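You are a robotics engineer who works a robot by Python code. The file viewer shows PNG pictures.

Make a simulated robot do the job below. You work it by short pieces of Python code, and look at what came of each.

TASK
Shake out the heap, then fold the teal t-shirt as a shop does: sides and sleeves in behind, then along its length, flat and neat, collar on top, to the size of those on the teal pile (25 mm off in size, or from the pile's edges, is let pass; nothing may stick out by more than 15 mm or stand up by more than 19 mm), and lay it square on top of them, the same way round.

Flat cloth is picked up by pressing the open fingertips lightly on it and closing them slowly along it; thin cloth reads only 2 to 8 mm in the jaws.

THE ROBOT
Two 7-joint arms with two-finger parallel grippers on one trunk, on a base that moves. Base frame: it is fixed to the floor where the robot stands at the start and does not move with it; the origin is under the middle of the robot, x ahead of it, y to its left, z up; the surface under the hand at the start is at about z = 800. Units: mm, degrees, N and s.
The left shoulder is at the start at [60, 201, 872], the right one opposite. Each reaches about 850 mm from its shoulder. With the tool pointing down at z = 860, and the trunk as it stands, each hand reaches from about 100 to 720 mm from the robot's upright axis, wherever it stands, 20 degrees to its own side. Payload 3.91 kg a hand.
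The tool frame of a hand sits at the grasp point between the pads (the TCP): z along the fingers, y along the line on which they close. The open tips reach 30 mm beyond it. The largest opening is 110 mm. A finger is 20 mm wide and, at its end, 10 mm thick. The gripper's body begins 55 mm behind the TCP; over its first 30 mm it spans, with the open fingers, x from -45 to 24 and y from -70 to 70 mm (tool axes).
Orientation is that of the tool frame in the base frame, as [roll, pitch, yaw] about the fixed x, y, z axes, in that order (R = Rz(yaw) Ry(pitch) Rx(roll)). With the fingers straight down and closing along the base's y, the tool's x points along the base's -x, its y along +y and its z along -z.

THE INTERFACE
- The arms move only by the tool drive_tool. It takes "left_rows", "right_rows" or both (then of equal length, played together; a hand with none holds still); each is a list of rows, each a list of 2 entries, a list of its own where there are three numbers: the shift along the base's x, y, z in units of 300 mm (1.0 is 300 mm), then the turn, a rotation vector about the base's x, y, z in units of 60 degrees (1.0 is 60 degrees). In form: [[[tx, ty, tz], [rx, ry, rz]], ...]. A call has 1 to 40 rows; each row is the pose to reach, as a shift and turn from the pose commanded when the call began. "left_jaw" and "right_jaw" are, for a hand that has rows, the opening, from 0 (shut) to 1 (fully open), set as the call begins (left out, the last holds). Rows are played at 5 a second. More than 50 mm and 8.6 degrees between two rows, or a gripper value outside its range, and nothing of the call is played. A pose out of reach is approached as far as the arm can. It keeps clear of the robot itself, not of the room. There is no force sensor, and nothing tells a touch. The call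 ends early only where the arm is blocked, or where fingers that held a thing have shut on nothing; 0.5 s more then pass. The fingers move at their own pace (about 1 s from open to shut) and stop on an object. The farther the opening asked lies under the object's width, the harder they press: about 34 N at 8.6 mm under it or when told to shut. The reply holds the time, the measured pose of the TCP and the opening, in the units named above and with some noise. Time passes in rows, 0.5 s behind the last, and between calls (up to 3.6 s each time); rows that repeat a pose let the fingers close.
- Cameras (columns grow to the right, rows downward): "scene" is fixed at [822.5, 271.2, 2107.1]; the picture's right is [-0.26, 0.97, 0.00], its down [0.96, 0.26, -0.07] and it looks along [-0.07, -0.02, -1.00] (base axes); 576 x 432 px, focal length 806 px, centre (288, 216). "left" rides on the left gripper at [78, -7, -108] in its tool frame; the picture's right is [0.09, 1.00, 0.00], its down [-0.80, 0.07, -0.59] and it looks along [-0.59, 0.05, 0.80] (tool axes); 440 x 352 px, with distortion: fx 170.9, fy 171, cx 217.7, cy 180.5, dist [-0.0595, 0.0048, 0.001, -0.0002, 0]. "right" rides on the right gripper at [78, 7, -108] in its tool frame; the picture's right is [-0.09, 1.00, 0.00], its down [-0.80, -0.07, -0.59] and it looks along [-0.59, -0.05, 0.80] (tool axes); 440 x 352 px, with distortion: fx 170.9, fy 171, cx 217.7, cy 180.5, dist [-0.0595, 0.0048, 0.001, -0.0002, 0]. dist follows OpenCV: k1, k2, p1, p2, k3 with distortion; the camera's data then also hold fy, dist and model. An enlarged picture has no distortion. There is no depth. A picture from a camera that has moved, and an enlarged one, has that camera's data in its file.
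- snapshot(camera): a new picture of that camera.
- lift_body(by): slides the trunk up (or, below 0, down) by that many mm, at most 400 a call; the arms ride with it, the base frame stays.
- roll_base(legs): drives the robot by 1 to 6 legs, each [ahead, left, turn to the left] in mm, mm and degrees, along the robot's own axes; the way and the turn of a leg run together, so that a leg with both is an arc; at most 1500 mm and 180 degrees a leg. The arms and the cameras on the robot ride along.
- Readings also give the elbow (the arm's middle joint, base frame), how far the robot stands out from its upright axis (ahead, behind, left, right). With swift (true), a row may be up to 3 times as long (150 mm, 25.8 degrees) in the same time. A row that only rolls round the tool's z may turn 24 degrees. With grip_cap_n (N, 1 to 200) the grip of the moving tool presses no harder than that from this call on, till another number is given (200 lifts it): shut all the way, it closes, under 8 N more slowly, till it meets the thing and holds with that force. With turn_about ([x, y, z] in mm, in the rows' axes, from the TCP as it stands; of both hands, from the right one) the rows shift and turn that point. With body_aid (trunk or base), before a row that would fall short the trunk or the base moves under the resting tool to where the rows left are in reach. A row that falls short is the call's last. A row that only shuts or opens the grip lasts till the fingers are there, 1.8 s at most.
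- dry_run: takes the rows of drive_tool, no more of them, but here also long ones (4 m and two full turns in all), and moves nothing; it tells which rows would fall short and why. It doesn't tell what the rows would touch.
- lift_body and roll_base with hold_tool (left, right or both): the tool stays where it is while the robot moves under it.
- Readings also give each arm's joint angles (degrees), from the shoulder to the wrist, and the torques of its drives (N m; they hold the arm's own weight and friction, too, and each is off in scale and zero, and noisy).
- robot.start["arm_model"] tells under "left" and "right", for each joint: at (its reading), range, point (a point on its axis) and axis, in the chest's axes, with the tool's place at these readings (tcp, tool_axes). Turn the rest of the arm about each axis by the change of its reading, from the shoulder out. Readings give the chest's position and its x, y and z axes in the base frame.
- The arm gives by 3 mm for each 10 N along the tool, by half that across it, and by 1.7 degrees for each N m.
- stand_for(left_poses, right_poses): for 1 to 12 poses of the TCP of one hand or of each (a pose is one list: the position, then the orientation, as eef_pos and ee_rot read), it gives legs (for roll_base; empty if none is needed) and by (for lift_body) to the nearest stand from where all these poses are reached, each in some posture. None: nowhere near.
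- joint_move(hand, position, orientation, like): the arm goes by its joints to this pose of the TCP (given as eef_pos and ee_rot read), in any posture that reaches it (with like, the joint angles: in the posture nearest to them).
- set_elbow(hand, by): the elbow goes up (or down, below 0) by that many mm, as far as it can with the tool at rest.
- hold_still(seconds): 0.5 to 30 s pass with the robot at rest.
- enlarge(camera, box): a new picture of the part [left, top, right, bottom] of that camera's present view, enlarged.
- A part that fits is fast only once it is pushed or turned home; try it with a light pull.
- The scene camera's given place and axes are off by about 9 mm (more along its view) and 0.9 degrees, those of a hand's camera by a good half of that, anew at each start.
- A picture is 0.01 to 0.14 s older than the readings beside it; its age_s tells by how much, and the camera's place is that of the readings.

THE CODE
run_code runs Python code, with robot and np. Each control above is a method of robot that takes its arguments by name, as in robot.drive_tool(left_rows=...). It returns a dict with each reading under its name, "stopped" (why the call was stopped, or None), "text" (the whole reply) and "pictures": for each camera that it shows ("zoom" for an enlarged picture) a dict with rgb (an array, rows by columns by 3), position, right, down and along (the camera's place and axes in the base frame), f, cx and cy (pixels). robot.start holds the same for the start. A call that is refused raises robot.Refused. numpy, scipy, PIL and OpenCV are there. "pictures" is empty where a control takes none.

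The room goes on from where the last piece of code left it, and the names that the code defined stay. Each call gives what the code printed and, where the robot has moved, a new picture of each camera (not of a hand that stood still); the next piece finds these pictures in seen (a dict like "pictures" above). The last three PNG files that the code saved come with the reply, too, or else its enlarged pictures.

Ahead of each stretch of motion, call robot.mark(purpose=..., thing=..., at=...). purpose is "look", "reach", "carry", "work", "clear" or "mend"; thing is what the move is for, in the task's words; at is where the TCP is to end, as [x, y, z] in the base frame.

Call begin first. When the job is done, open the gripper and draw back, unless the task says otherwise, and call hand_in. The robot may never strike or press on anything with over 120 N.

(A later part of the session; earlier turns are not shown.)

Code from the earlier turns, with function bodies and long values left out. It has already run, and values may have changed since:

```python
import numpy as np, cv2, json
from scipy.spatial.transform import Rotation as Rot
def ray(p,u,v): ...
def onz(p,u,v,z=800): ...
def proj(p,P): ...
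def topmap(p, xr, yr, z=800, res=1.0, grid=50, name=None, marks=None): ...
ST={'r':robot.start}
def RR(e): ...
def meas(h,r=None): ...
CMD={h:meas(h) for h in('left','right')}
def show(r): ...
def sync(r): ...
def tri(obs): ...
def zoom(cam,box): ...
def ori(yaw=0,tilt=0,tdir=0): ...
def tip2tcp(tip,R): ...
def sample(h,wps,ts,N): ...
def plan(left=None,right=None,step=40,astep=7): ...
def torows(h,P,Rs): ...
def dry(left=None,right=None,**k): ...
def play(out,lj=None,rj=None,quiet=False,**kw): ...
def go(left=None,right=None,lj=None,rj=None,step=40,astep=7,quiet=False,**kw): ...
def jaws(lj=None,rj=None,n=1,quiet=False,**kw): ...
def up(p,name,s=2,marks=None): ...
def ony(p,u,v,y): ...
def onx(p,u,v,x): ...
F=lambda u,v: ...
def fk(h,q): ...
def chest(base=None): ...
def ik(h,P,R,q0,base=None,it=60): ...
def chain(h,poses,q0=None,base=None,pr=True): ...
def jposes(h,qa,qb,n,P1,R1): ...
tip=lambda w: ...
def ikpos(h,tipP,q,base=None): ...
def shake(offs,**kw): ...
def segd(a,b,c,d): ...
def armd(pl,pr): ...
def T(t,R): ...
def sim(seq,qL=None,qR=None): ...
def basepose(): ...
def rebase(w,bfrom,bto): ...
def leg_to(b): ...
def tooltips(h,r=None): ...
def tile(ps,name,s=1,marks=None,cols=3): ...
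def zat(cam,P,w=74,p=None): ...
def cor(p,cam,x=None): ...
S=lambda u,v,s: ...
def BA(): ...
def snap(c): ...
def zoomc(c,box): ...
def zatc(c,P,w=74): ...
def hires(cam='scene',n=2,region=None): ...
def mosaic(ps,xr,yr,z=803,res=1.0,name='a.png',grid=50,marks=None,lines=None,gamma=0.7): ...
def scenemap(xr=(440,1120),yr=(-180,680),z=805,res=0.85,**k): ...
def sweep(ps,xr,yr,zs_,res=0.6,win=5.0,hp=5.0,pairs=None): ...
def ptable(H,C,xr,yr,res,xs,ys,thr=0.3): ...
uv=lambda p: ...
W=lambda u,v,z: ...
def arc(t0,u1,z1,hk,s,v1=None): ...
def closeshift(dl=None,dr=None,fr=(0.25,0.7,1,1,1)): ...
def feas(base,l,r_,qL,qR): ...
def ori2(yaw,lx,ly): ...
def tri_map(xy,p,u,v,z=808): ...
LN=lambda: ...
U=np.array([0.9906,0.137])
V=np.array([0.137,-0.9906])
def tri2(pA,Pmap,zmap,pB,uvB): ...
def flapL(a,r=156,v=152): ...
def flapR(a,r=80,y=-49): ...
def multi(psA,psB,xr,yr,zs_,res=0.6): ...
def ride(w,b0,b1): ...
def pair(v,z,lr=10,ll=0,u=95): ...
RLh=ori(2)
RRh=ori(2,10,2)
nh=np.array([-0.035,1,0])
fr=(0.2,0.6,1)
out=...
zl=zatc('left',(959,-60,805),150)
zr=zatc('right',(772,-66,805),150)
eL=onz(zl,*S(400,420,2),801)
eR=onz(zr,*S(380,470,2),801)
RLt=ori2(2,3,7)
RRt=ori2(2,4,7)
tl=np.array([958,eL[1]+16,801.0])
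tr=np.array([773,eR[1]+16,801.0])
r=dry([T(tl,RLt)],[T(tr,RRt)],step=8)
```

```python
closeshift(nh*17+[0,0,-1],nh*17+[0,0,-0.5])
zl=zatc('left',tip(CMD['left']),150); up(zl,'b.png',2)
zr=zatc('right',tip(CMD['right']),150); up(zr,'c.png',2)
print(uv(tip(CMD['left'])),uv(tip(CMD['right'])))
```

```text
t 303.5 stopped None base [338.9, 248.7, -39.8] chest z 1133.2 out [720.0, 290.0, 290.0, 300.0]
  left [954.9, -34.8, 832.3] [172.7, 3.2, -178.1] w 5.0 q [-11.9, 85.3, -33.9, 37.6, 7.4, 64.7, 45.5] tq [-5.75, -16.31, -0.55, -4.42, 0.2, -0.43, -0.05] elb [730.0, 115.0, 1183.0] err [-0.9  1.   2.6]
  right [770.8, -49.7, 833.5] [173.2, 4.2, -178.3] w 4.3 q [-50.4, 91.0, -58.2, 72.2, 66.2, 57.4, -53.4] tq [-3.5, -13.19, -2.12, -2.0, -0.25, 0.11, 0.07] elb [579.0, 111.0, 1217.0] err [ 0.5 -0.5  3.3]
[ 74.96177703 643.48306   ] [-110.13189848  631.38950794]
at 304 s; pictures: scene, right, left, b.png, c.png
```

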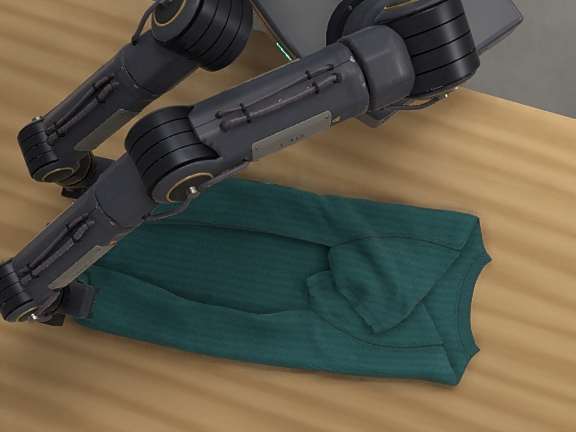

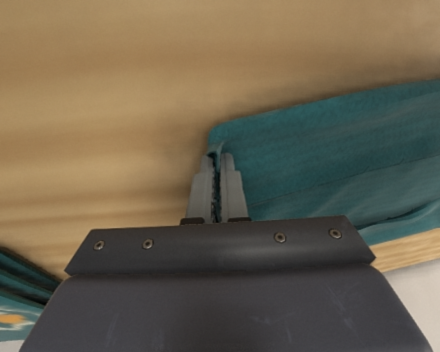

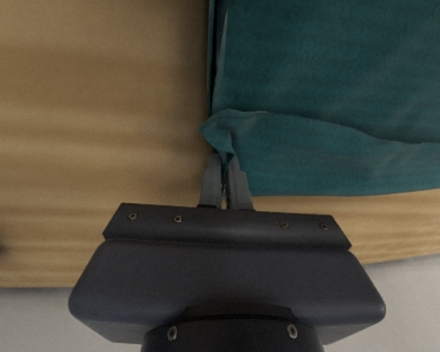

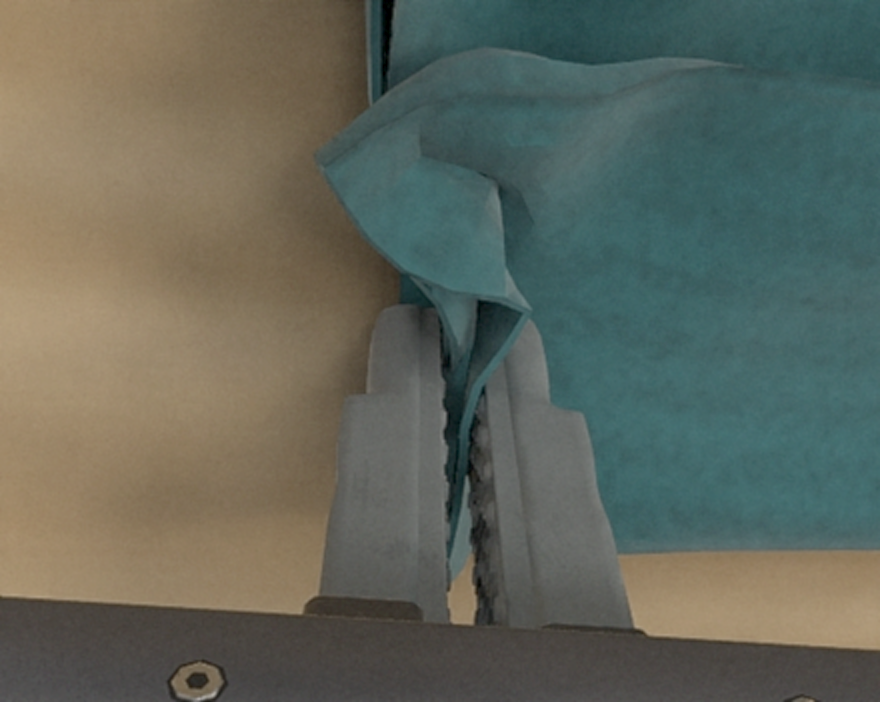

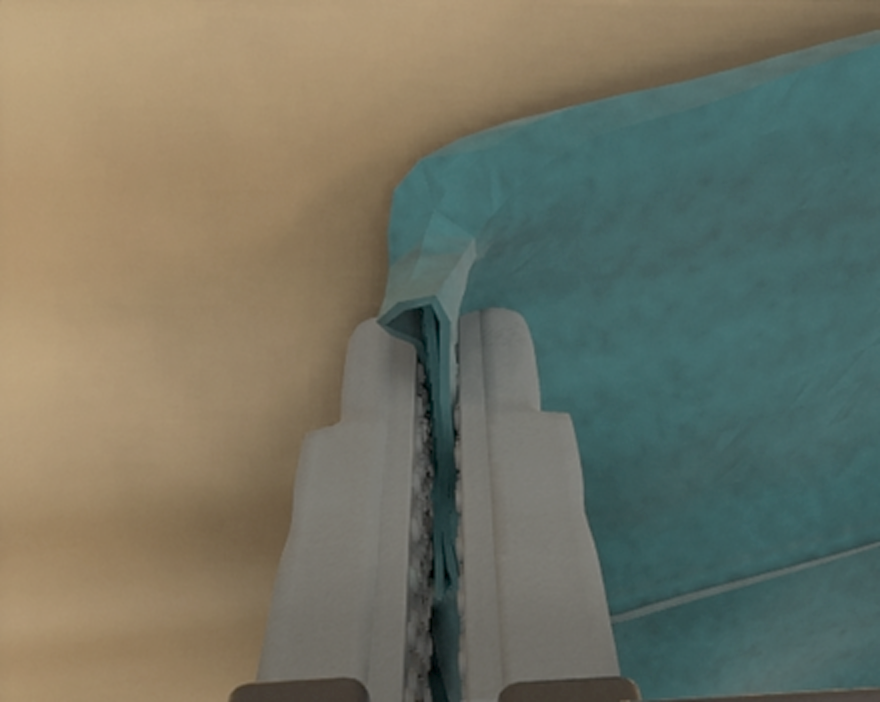

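```python
yw=7.9
def pair(v,z,lr=8,ll=2,ly=0,u=92.6,du=0,dv=0): return T(W(u+du,v-dv,z),ori2(yw,ll,ly)),T(W(-u+du,v+dv,z),ori2(yw,lr,ly))
a,b=pair(647,835,ll=5,ly=2)
mid=(T(tip(CMD['left'])+[2,0,16],RLt),T(tip(CMD['right'])+[2,0,16],RRt))
r=dry([mid[0],a],[mid[1],b],step=10); assert 'every row' in r['text']
robot.mark(purpose='work',thing='teal t-shirt: fold along its length',at=[float(c) for c in a[0]])
go([mid[0],a],[mid[1],b],step=10,astep=4)
raw=scenemap(lines=LN())
pl=snap('left'); up(pl,'b.png',2); pr=snap('right'); up(pr,'c.png',2)
```

```text
5 rows: every row is in reach
t 305.7 stopped None base [338.9, 248.7, -39.8] chest z 1133.4 out [730.0, 290.0, 290.0, 300.0]
  left [971.9, -34.1, 865.0] [178.5, 5.3, -172.2] w 4.8 q [-12.6, 79.2, -33.7, 43.6, 9.2, 59.3, 48.0] tq [-6.17, -19.24, -1.3, -5.61, 0.0, -0.01, 0.04] elb [732.0, 126.0, 1218.0] err [-0.9  0.2  0.1]
  right [787.9, -59.9, 864.5] [178.9, 8.1, -172.2] w 4.2 q [-53.2, 88.6, -60.5, 73.5, 65.6, 54.4, -58.4] tq [-4.54, -17.18, -4.3, -3.66, -0.04, -0.13, 0.01] elb [572.0, 123.0, 1234.0] err [ 0.2 -0.3 -0.2]
at 306 s; pictures: scene, right, left, a.png, b.png, c.png
```

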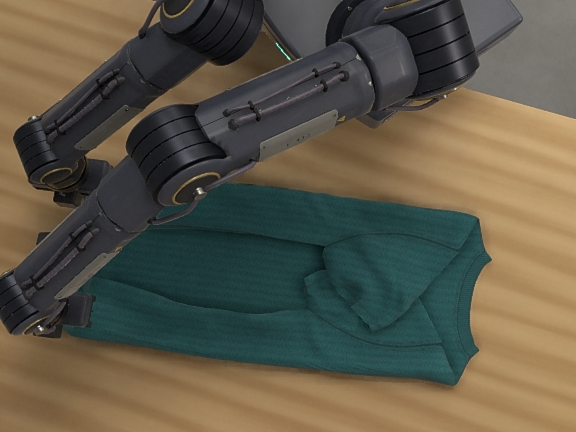

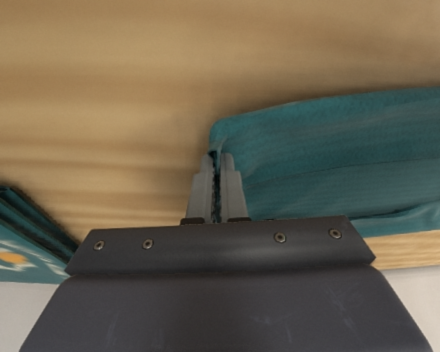

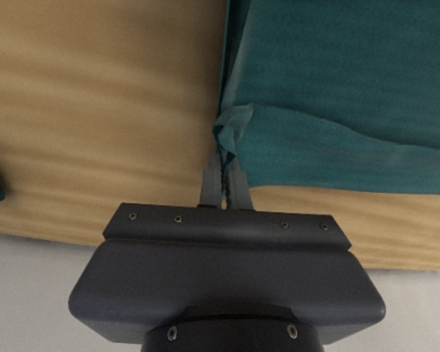

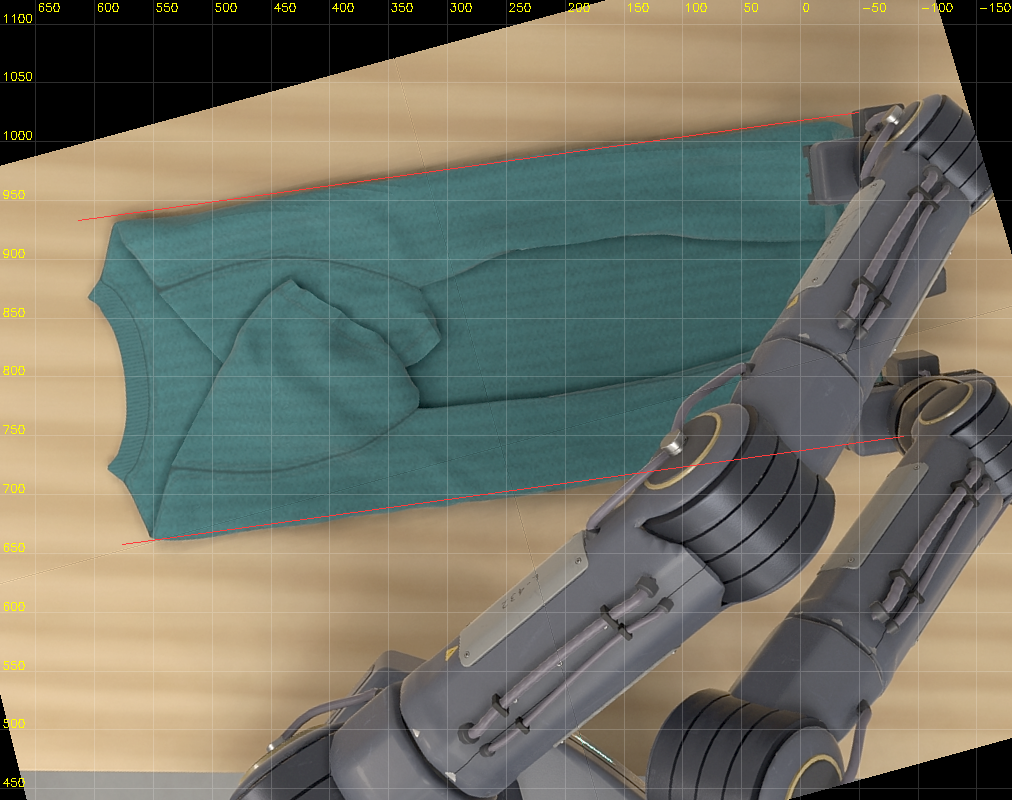

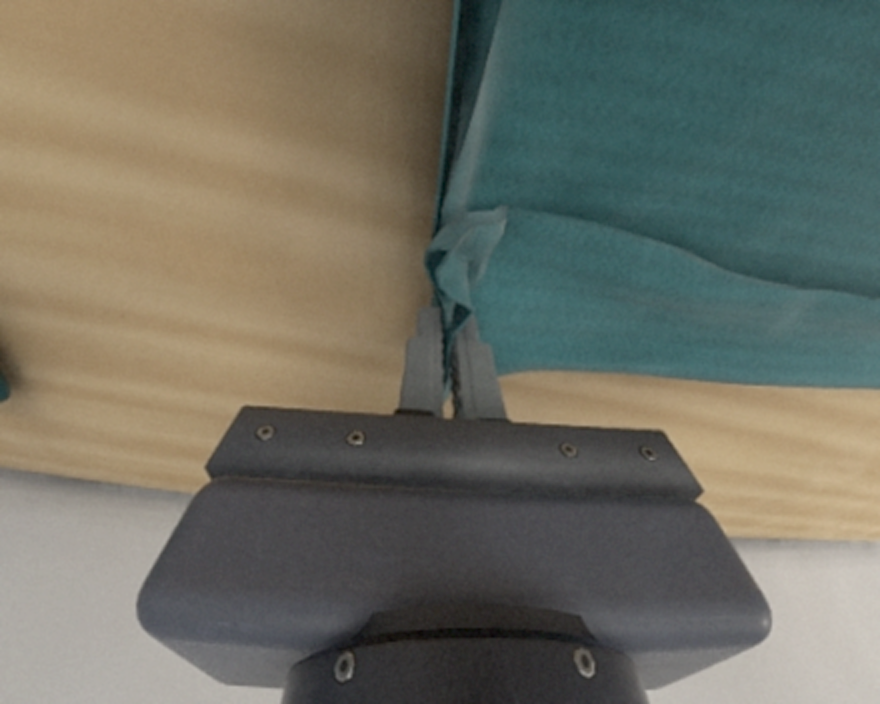

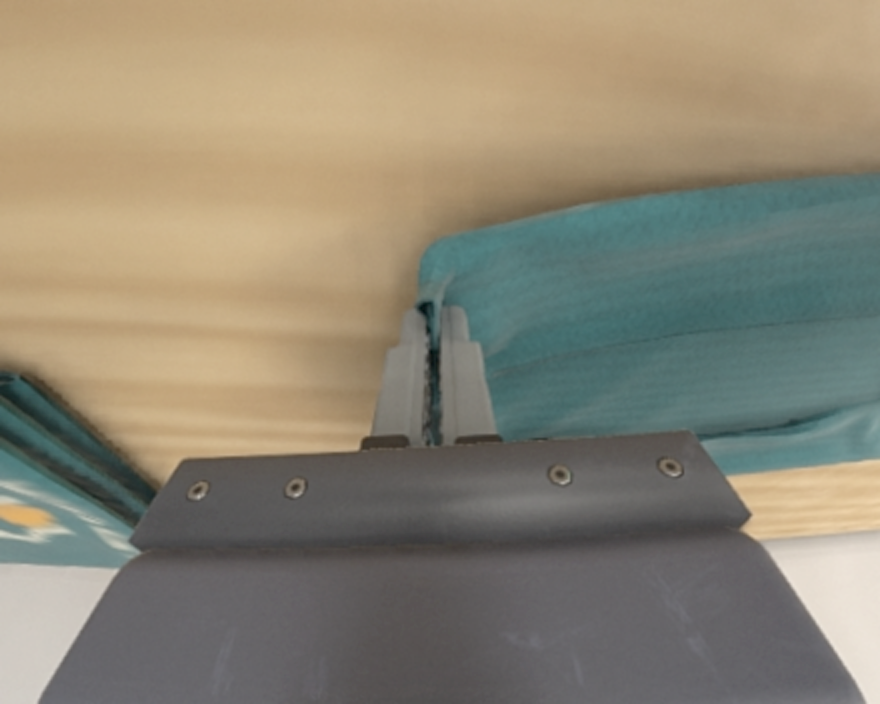

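```python
P=[pair(v,z,ll=l,lr=lr) for v,z,l,lr in((608,862,4,8),(575,888,3,9),(520,945,2,10),(450,1015,0,12),(375,1085,0,12))]
Lp=[p[0] for p in P]; Rp=[p[1] for p in P]
r=dry(Lp,Rp,step=28); assert 'every row' in r['text']
robot.mark(purpose='work',thing='teal t-shirt: fold along its length',at=[float(c) for c in Lp[-1][0]])
go(Lp,Rp,step=28)
raw=scenemap(lines=LN())
pl=snap('left'); up(pl,'b.png',2); pr=snap('right'); up(pr,'c.png',2)
B1=basepose(); B2=np.array([335,545,-40.])
qq=sim([(B1+(B2-B1)*f,CMD['left'],CMD['right']) for f in(0,.5,1)])
```

```text
14 rows: every row is in reach
t 310.1 stopped None base [338.9, 248.7, -39.8] chest z 1133.8 out [530.0, 290.0, 430.0, 290.0]
  left [938.3, 236.0, 1114.7] [179.6, -0.3, -172.2] w 4.8 q [-17.5, 25.9, -43.3, 84.2, -1.5, 68.9, 26.3] tq [-4.28, -10.0, -0.32, -5.69, -0.01, -0.06, 0.03] elb [661.0, 327.0, 1435.0] err [ 0.2 -0.2 -0.3]
  right [749.2, 210.8, 1114.0] [-178.4, 11.5, -172.0] w 4.2 q [-81.7, 55.2, -36.9, 77.2, 17.5, 60.8, -1.6] tq [-2.38, -14.49, -1.56, -6.2, -0.11, -0.29, 0.04] elb [409.0, 181.0, 1409.0] err [ 0.8 -0.  -0.3]
L [ 938.  236. 1085.] [-17.  26. -43.  84.  -1.  69.  26.] e0/0 | R [ 755.  211. 1085.] [-77.  53. -28.  77.   9.  60.   4.] e0/0 | d 126
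L [ 938.  236. 1085.] [-21.  41. -37.  67.   4.  75.  39.] e0/0 | R [ 755.  211. 1085.] [-62.  45. -27.  83.   5.  57. -10.] e0/0 | d 150
L [ 938.  236. 1085.] [-17.  64. -30.  27.   7.  93.  51.] e0/0 | R [ 755.  211. 1085.] [-44.  44. -27.  76.   4.  60. -27.] e0/0 | d 175
at 311 s; pictures: scene, right, left, a.png, b.png, c.png
```

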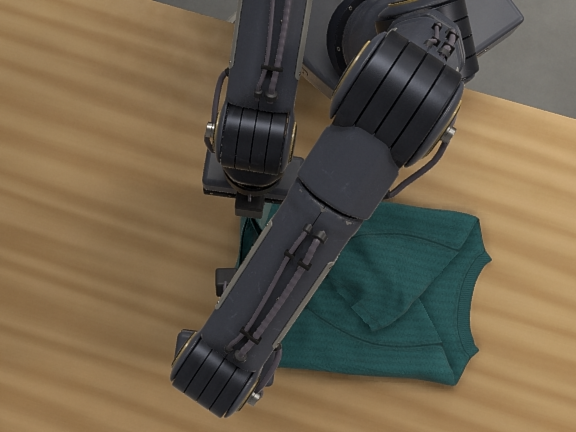

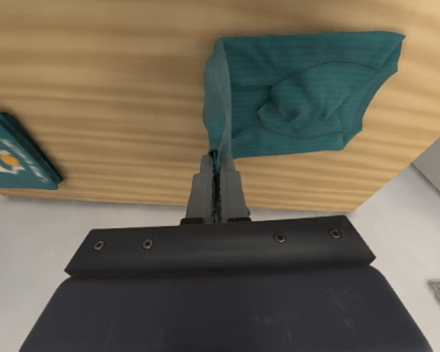

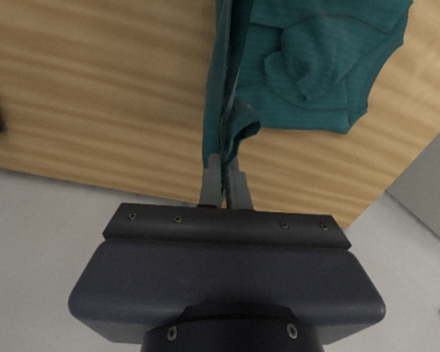

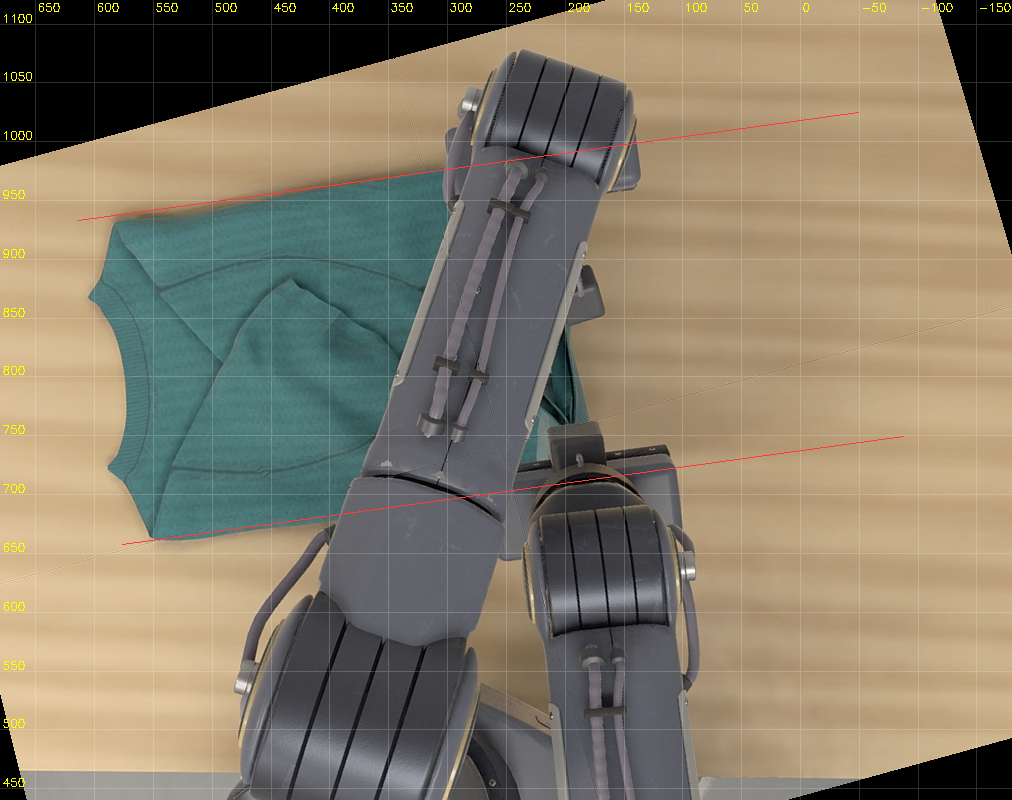

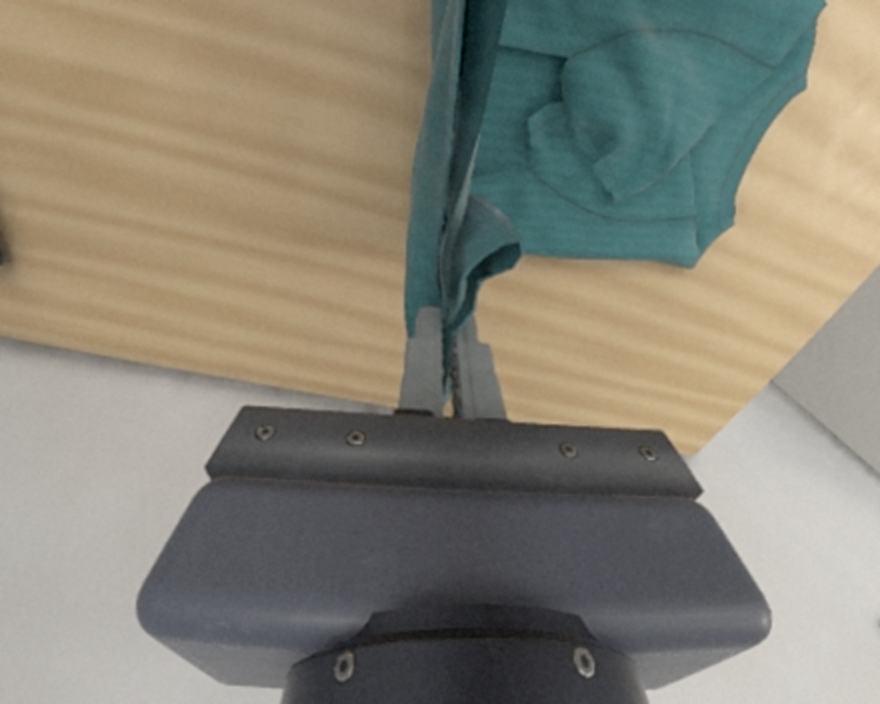

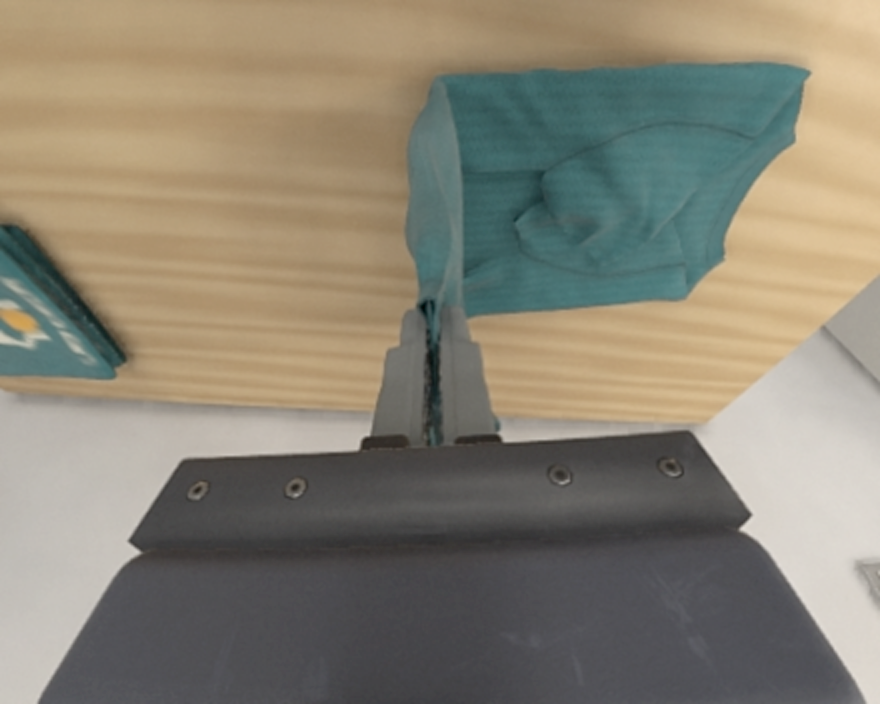

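```python
r=robot.roll_base(legs=[leg_to((338,540,-40))],hold_tool='both'); ST['r']=r; show(r); print(r['text'][:300])
print(uv(tip(meas('left'))),uv(tip(meas('right'))))
sync(r)
P=[pair(v,z,ll=l,lr=lr) for v,z,l,lr in((335,1087,0,12),(285,1058,0,12),(200,978,0,11),(130,910,0,10),(95,872,0,10))]
Lp=[p[0] for p in P]; Rp=[p[1] for p in P]
r=dry(Lp+[pair(60,820,ll=0,lr=10)[0]],Rp+[pair(60,820,ll=0,lr=10)[1]],step=25)
```

```text
t 317.7 stopped None base [341.0, 548.0, -39.5] chest z 1133.7 out [720.0, 290.0, 290.0, 300.0]
  left [942.1, 243.6, 1115.0] [179.7, -0.2, -172.0] w 4.8 q [-19.1, 63.5, -34.7, 29.5, 10.6, 92.5, 49.7] tq [-6.29, -18.32, -0.92, -6.0, 0.04, -0.08, -0.02] elb [707.0, 452.0, 1309.0] err [4.  7.4 0. ]
  right [752.5, 217.7, 1113.9] [-178.4, 11.6, -171.9] w 4.2 q [-51.8, 46.5, -40.1, 78.0, 14.9, 60.1, -33.6] tq [-3.83, -12.74, -0.66, -6.56, 0.01, -0.22, 0.02] elb [438.0, 337.0, 1419.0] err [ 4.1  6.9 -0.4]
time: 317.7
left_eef_pos: [942.1, 243.6, 1115.0]
left_ee_rot: [179.7, -0.2, -172.0]
left_gripper_width: 4.8
left_joint angles: [-19.1, 63.5, -34.7, 29.5, 10.6, 92.5, 49.7]
left_joint torques: [-6.29, -18.32, -0.92, -6.0, 0.04, -0.08, -0.02]
left_elbow: [707.0, 452.0, 1309.0]
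right_eef_pos: [752.5, 2
[ 97.47039386 368.09268715] [-87.75718495 368.74476731]
17 rows: every row is in reach
at 318 s; pictures: scene, right, left
```

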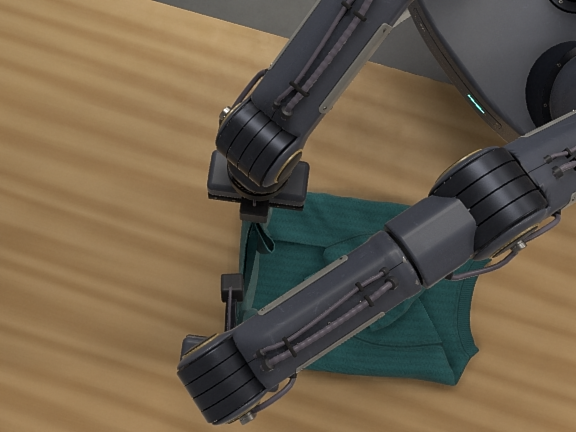

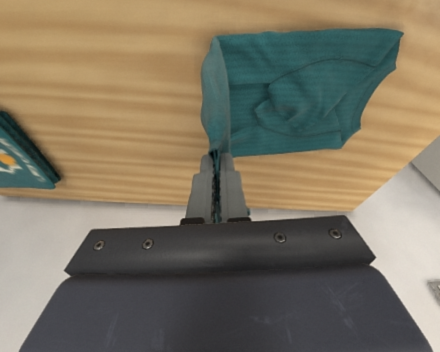

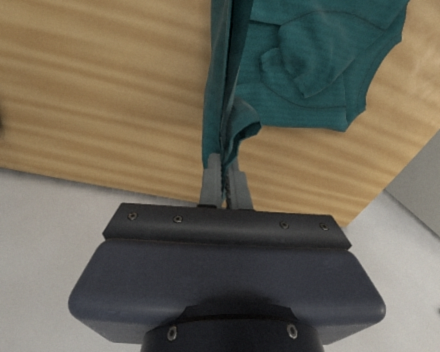

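```python
robot.mark(purpose='work',thing='teal t-shirt: fold along its length',at=[float(c) for c in Lp[-1][0]])
go(Lp,Rp,step=25)
raw=scenemap(xr=(600,1060),yr=(150,680),z=815,res=0.6,lines=LN()+[[W(-160,350,0),W(160,350,0)]])
pl=snap('left'); up(pl,'b.png',2); pr=snap('right'); up(pr,'c.png',2)
```

```text
t 321.5 stopped None base [341.0, 547.8, -39.5] chest z 1134.2 out [510.0, 290.0, 390.0, 290.0]
  left [899.3, 514.7, 902.0] [179.8, -0.3, -172.2] w 4.8 q [-6.3, 44.7, -34.1, 100.9, 7.5, 33.6, 23.3] tq [-4.17, -13.46, -0.97, -3.6, 0.01, 0.02, -0.03] elb [732.0, 560.0, 1369.0] err [-0.4  1.1  0. ]
  right [711.4, 489.0, 900.9] [-178.8, 9.6, -172.2] w 4.2 q [-75.2, 70.4, -27.5, 94.9, 27.4, 29.2, -10.8] tq [-1.74, -15.38, -1.23, -4.14, -0.11, -0.25, 0.01] elb [479.0, 496.0, 1347.0] err [ 0.3  0.8 -0.6]
at 322 s; pictures: scene, right, left, a.png, b.png, c.png
```

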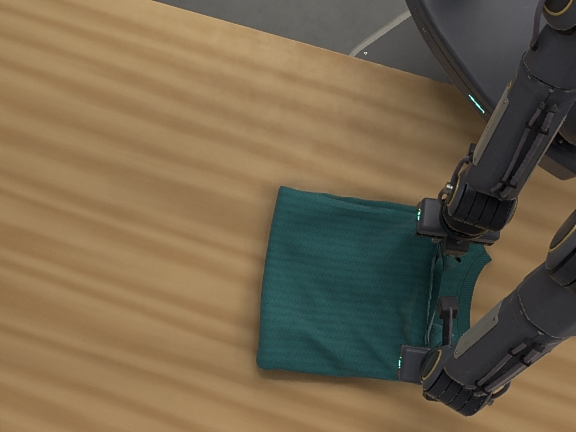

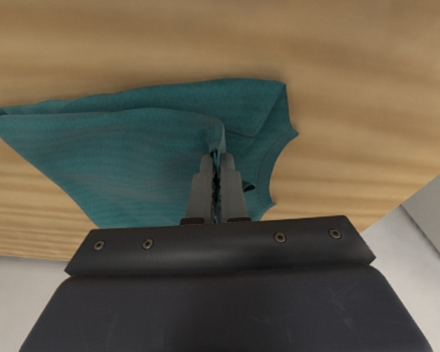

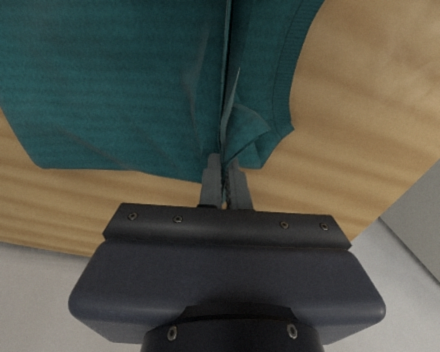

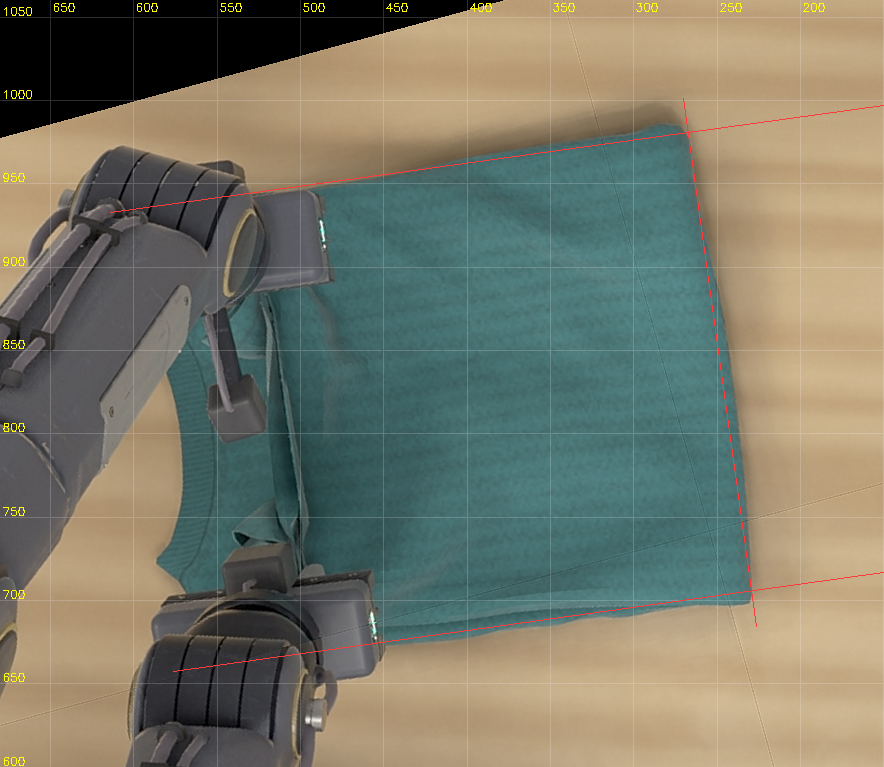

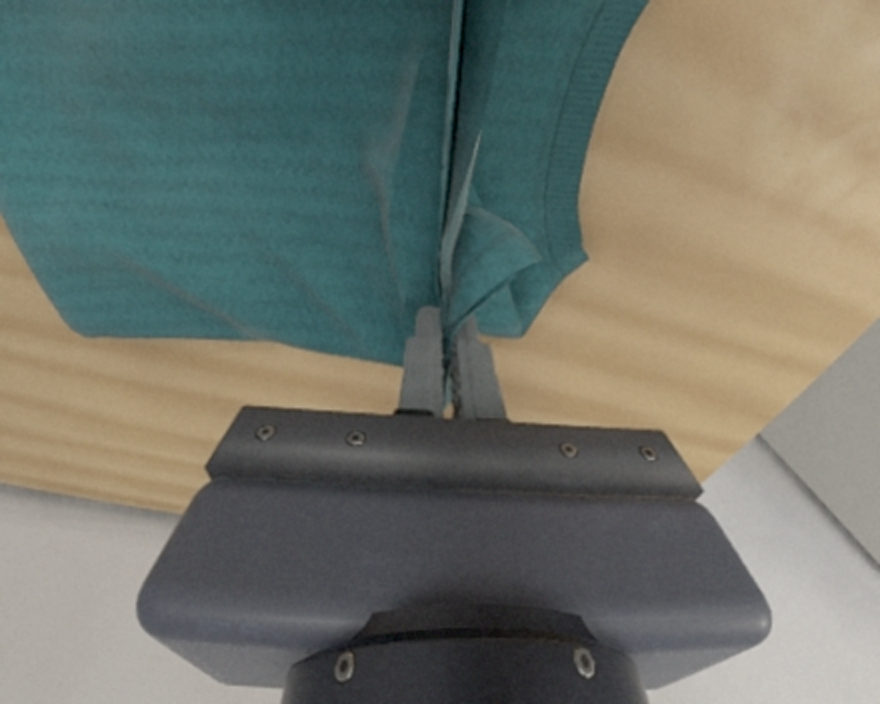

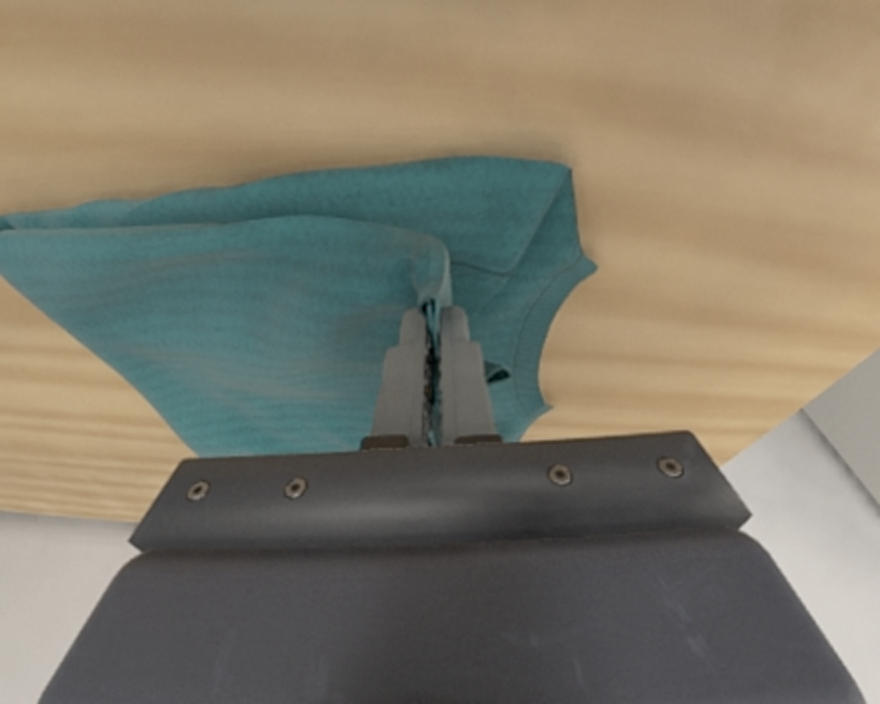

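```python
P=[pair(v,z,ll=0,lr=lr,du=du) for v,z,lr,du in((76,848,9,-2),(65,826,8,-3))]
Lp=[p[0] for p in P]; Rp=[p[1] for p in P]
robot.mark(purpose='work',thing='teal t-shirt: fold along its length',at=[float(c) for c in Lp[-1][0]])
go(Lp,Rp,step=14)
raw=scenemap(xr=(600,1060),yr=(150,680),z=815,res=0.6,lines=LN()+[[W(-160,350,0),W(160,350,0)]])
pl=snap('left'); up(pl,'b.png',2); pr=snap('right'); up(pr,'c.png',2)
```

```text
t 322.9 stopped None base [341.0, 547.8, -39.5] chest z 1134.2 out [490.0, 290.0, 410.0, 290.0]
  left [892.8, 543.7, 855.4] [179.9, -0.3, -172.2] w 5.0 q [1.2, 48.3, -30.7, 103.2, 8.6, 25.6, 18.6] tq [-4.58, -13.74, -0.61, -2.4, 0.11, -0.07, -0.03] elb [760.0, 568.0, 1344.0] err [ 0.1  0.8 -0.6]
  right [705.1, 518.5, 855.9] [-178.7, 8.2, -171.7] w 4.2 q [-76.4, 77.4, -24.8, 91.6, 28.6, 27.1, -7.9] tq [-1.34, -16.41, -1.03, -3.44, -0.03, -0.2, -0.01] elb [492.0, 519.0, 1314.0] err [0.1 1.  0.2]
at 323 s; pictures: scene, right, left, a.png, b.png, c.png
```

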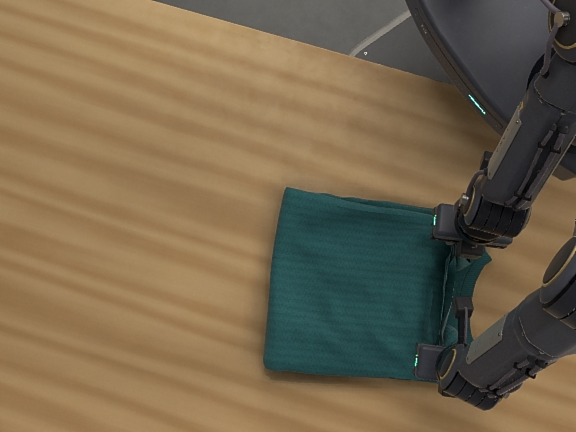

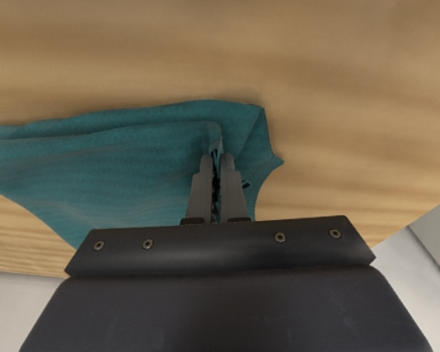

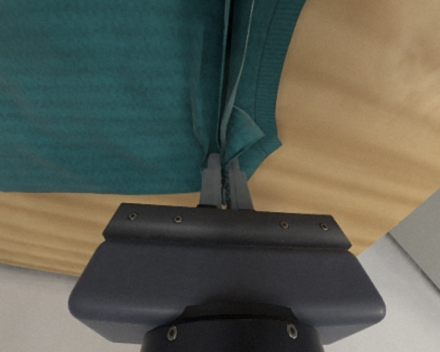

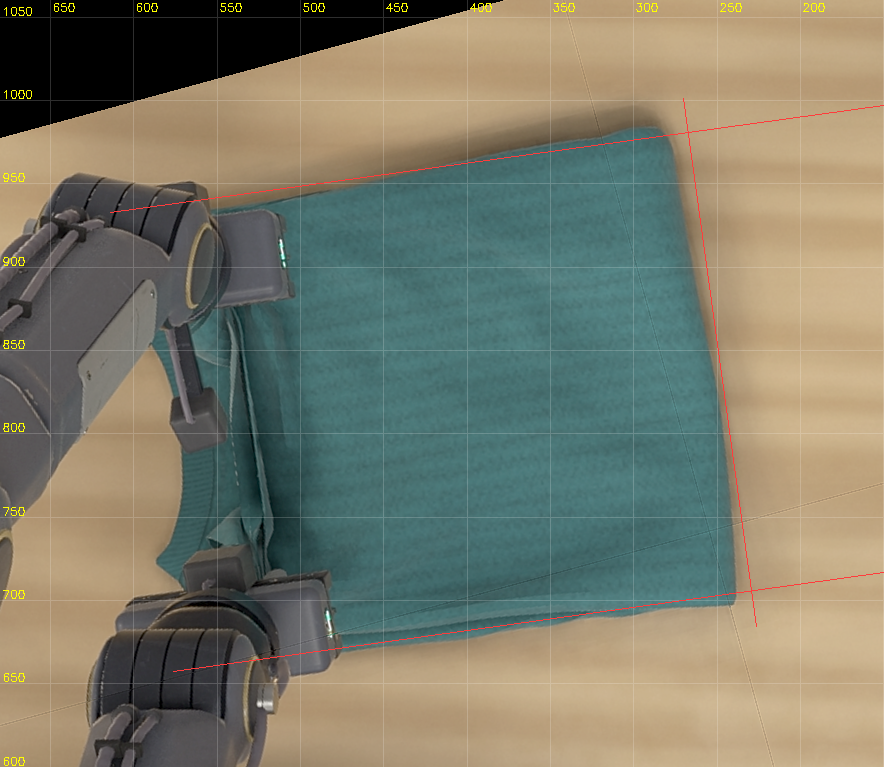

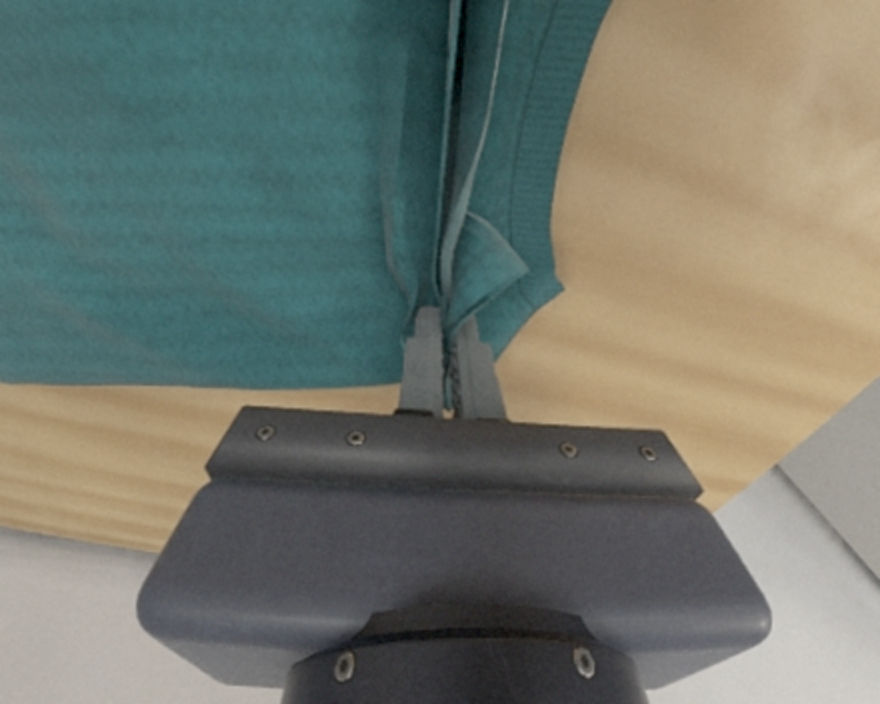

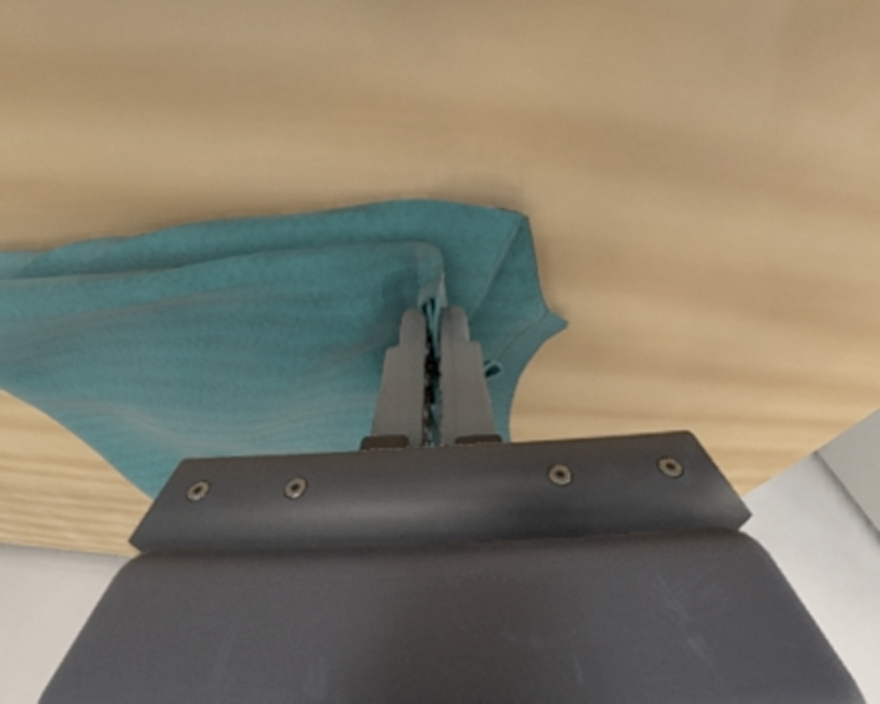

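```python
def oriV(lu,lv): # lean of the fingers along U and along V (deg)
    d=np.tan(np.radians(lu))*U+np.tan(np.radians(lv))*V
    return ori(yw,np.degrees(np.arctan(np.hypot(*d))),np.degrees(np.arctan2(d[1],d[0])))
def pairV(v,z,lr=4,ll=0,lv=0,u=101): return T(W(u,v,z),oriV(ll,lv)),T(W(-u,v,z),oriV(lr,lv))
B=basepose()
seq=[(B,)+pairV(35,820,lv=12),(B,)+pairV(35,804,lv=12),(B,)+pairV(62,800,lv=12)]
seq+=[(B,)+pairV(v,z,lr=10,lv=lv) for v,z,lv in((80,850,8),(140,890,0),(250,900,-5),(350,900,-5),(420,900,-5))]
qq=sim(seq)
r=dry([s[1] for s in seq],[s[2] for s in seq])
```

```text
L [900. 574. 820.] [ 25.  42. -14. 106.  13.  19.   1.] e0/0 | R [700. 546. 820.] [-84.  83. -24.  83.  11.  38.  16.] e0/0 | d 90
L [900. 574. 804.] [ 26.  44. -13. 106.  13.  18.  -0.] e0/0 | R [700. 546. 804.] [-79.  83. -18.  82.  -0.  37.  24.] e0/0 | d 101
L [904. 547. 800.] [ 22.  46. -14. 104.  14.  18.   3.] e0/0 | R [703. 520. 800.] [-73.  82. -15.  84.  -9.  34.  28.] e0/0 | d 124
L [906. 530. 850.] [  8.  42. -24. 103.  12.  26.  12.] e0/0 | R [706. 502. 850.] [-70.  71. -13.  94. -14.  27.  29.] e0/0 | d 142
L [914. 470. 890.] [-10.  47. -34.  94.   8.  40.  28.] e0/0 | R [714. 442. 890.] [-54.  60.  -7.  99. -16.  27.  17.] e0/0 | d 189
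L [929. 361. 900.] [-17.  60. -35.  71.   7.  57.  41.] e0/0 | R [729. 334. 900.] [-32.  56.  -0.  96. -18.  32.  -1.] e0/0 | d 190
L [943. 262. 900.] [-15.  74. -30.  43.   6.  72.  50.] e0/0 | R [743. 234. 900.] [-19.  56.   2.  87. -18.  39. -13.] e0/0 | d 193
L [953. 193. 900.] [ -5.  98. -29.   2.   6. 102.  57.] e96/15 | R [752. 165. 900.] [-11.  58.   3.  78. -18.  45. -22.] e0/0 | d 191
14 rows: left hand would fall short: row 14 (row 14: joint 4 at its end (1 is at the shoulder); short by 11.0 mm and 0.0 degrees; no clear posture reaches the last pose from here; it does with the base 100.0 mm ahead and 0.0 to the left; it does with the tool turned by [-30.0, -4.0, 0.0] degrees about the base axes; with body_aid the robot looks for a place from which the rows are in reach)
right hand would fall short: row 1, 2, 3 (row 1: the arm would meet the other arm; short by 8.0 mm and 2.0 degrees; another posture of the arm reaches the last pose; with body_aid the robot looks for a place from which the rows are in reach)
at 323 s; pictures: scene
```

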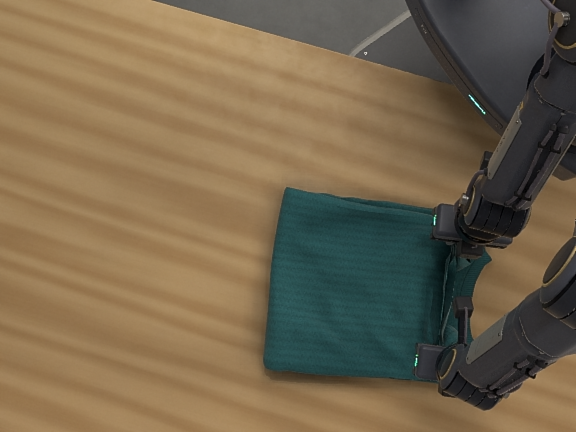

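```python
def tryp(lr,ll,lvr,lvl,ur=101,ul=101,v0=36):
    L=[T(W(ul,v0,826),oriV(ll,lvl*.6)),T(W(ul,v0,815),oriV(ll,lvl)),T(W(ul,v0,804),oriV(ll,lvl)),T(W(ul,62,800),oriV(ll,lvl))]
    R=[T(W(-ur,v0,826),oriV(lr,lvr*.6)),T(W(-ur,v0,815),oriV(lr,lvr)),T(W(-ur,v0,804),oriV(lr,lvr)),T(W(-ur,62,800),oriV(lr,lvr))]
    print((lr,ll,lvr,lvl,ur,ul),end=' '); return dry(L,R,step=15)
for a in [(4,0,12,12),(7,0,12,12),(10,0,12,12),(4,-4,12,12),(4,4,12,12),(4,0,10,14),(6,0,11,15),(0,0,12,12)]: r=tryp(*a)
```

```text
(4, 0, 12, 12, 101, 101) 6 rows: right hand would fall short: row 2, 3, 4, 5, 6 (row 2: the arm would meet the other arm; short by 6.0 mm and 1.0 degrees; another posture of the arm reaches the last pose; with body_aid the robot looks for a place from which the rows are in reach)
(7, 0, 12, 12, 101, 101) 6 rows: right hand would fall short: row 2, 3, 4, 5, 6 (row 2: the arm would meet the robot's body; short by 10.0 mm and 2.0 degrees; the last pose is in reach with the trunk moved by -50.0 mm; with body_aid the robot looks for a place from which the rows are in reach)
(10, 0, 12, 12, 101, 101) 6 rows: right hand would fall short: row 2, 3, 4, 5, 6 (row 2: the arm would meet the other arm; short by 12.0 mm and 3.0 degrees; the last pose is in reach with the trunk moved by -50.0 mm; with body_aid the robot looks for a place from which the rows are in reach)
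(4, -4, 12, 12, 101, 101) 6 rows: right hand would fall short: row 2, 3, 4, 5, 6 (row 2: the arm would meet the robot's body; short by 4.0 mm and 1.0 degrees; another posture of the arm reaches the last pose; with body_aid the robot looks for a place from which the rows are in reach)
(4, 4, 12, 12, 101, 101) 6 rows: right hand would fall short: row 2, 3, 4, 5, 6 (row 2: the arm would meet the other arm; short by 6.0 mm and 1.0 degrees; another posture of the arm reaches the last pose; with body_aid the robot looks for a place from which the rows are in reach)
(4, 0, 10, 14, 101, 101) 6 rows: right hand would fall short: row 3, 4, 5, 6 (row 3: the arm would meet the robot's body; short by 9.0 mm and 4.0 degrees; another posture of the arm reaches the last pose; with body_aid the robot looks for a place from which the rows are in reach)
(6, 0, 11, 15, 101, 101) 6 rows: right hand would fall short: row 2, 3, 4, 5, 6 (row 2: the arm would meet the robot's body; short by 9.0 mm and 2.0 degrees; the last pose is in reach with the trunk moved by -50.0 mm; with body_aid the robot looks for a place from which the rows are in reach)
(0, 0, 12, 12, 101, 101) 6 rows: right hand would fall short: row 3, 4, 5, 6 (row 3: the arm would meet the robot's body; short by 5.0 mm and 2.0 degrees; another posture of the arm reaches the last pose; with body_aid the robot looks for a place from which the rows are in reach)
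at 323 s; pictures: scene
```

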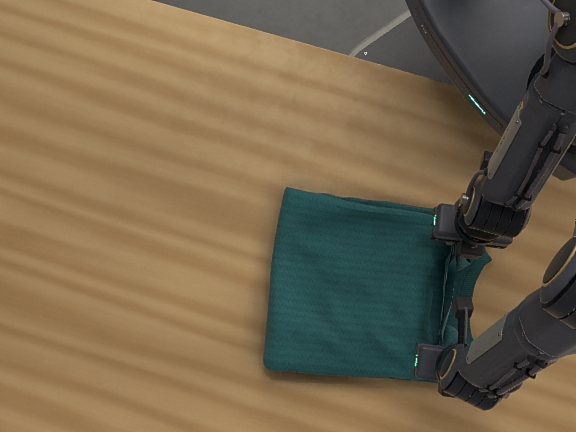

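```python
print('now'); sim([(basepose(),CMD['left'],CMD['right'])])
for Bc in ([335,580,-32],[335,570,-28],[320,590,-32]):
    print(Bc); Bc=np.array(Bc,float)
    seq=[(Bc,)+pairV(35,845,lv=6),(Bc,)+pairV(35,804,lv=12),(Bc,)+pairV(62,800,lv=12)]
    seq+=[(Bc,)+pairV(v,z,lr=10,lv=lv) for v,z,lv in((140,890,0),(250,900,-5))]
    qq=sim(seq)
print(robot.stand_for(left_poses=[list(pairV(35,804,lv=12)[0][0])+list(pairV(35,804,lv=12)[0][1].as_euler('xyz',degrees=True))],right_poses=[list(pairV(35,804,lv=12)[1][0])+list(pairV(35,804,lv=12)[1][1].as_euler('xyz',degrees=True))])['text'])
```

```text
now
L [893. 543. 826.] [  1.  48. -31. 103.   9.  26.  19.] e0/0 | R [709. 518. 826.] [-74.  76. -22.  91.  22.  27.  -3.] e0/0 | d 122
[335, 580, -32]
L [900. 574. 845.] [ -1.  48. -25.  98.   9.  29.  17.] e0/0 | R [700. 546. 845.] [-75.  74. -28.  93.  19.  34.   4.] e0/0 | d 129
L [900. 574. 804.] [ 10.  51. -16.  98.  13.  21.   8.] e0/0 | R [700. 546. 804.] [-76.  81. -25.  89.   9.  32.  16.] e0/0 | d 125
L [904. 547. 800.] [  7.  54. -16.  96.  13.  22.  11.] e0/0 | R [703. 520. 800.] [-70.  80. -23.  91.   2.  29.  19.] e0/0 | d 142
L [914. 470. 890.] [-18.  56. -33.  82.   9.  47.  32.] e0/0 | R [714. 442. 890.] [-52.  57. -17. 104.  -2.  24.   3.] e0/0 | d 193
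L [929. 361. 900.] [-21.  71. -31.  53.   7.  66.  45.] e0/0 | R [729. 334. 900.] [-29.  51. -11. 100.  -5.  29. -14.] e0/0 | d 187
[335, 570, -28]
L [900. 574. 845.] [ -4.  50. -24.  96.   8.  30.  17.] e0/0 | R [700. 546. 845.] [-74.  74. -29.  94.  21.  33.   5.] e0/0 | d 131
L [900. 574. 804.] [  7.  53. -16.  96.  12.  23.   9.] e0/0 | R [700. 546. 804.] [-75.  81. -26.  90.  11.  32.  17.] e0/0 | d 126
L [904. 547. 800.] [  4.  56. -16.  94.  12.  23.  12.] e0/0 | R [703. 520. 800.] [-70.  79. -24.  93.   3.  29.  20.] e0/0 | d 141
L [914. 470. 890.] [-20.  58. -31.  80.   8.  48.  33.] e0/0 | R [714. 442. 890.] [-52.  56. -19. 107.  -1.  22.   4.] e0/0 | d 191
L [929. 361. 900.] [-23.  73. -30.  50.   6.  68.  45.] e0/0 | R [729. 334. 900.] [-28.  49. -13. 103.  -4.  27. -13.] e0/0 | d 185
[320, 590, -32]
L [900. 574. 845.] [ -1.  50. -25.  94.   9.  31.  17.] e0/0 | R [700. 546. 845.] [-73.  75. -28.  91.  19.  35.   2.] e0/0 | d 133
L [900. 574. 804.] [  9.  53. -16.  95.  13.  24.   9.] e0/0 | R [700. 546. 804.] [-73.  82. -26.  87.   9.  33.  14.] e0/0 | d 129
L [904. 547. 800.] [  6.  55. -17.  92.  13.  24.  12.] e0/0 | R [703. 520. 800.] [-68.  80. -24.  89.   2.  30.  17.] e0/0 | d 146
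L [914. 470. 890.] [-17.  58. -32.  77.   9.  49.  33.] e0/0 | R [714. 442. 890.] [-50.  58. -17. 101.  -1.  25.   0.] e0/0 | d 190
L [929. 361. 900.] [-19.  74. -30.  46.   6.  70.  46.] e0/0 | R [729. 334. 900.] [-28.  53. -11.  96.  -3.  32. -16.] e0/0 | d 184
legs: [[0.0, 0.0, 15.0]]
by: 0.0
at 323 s; pictures: scene
```

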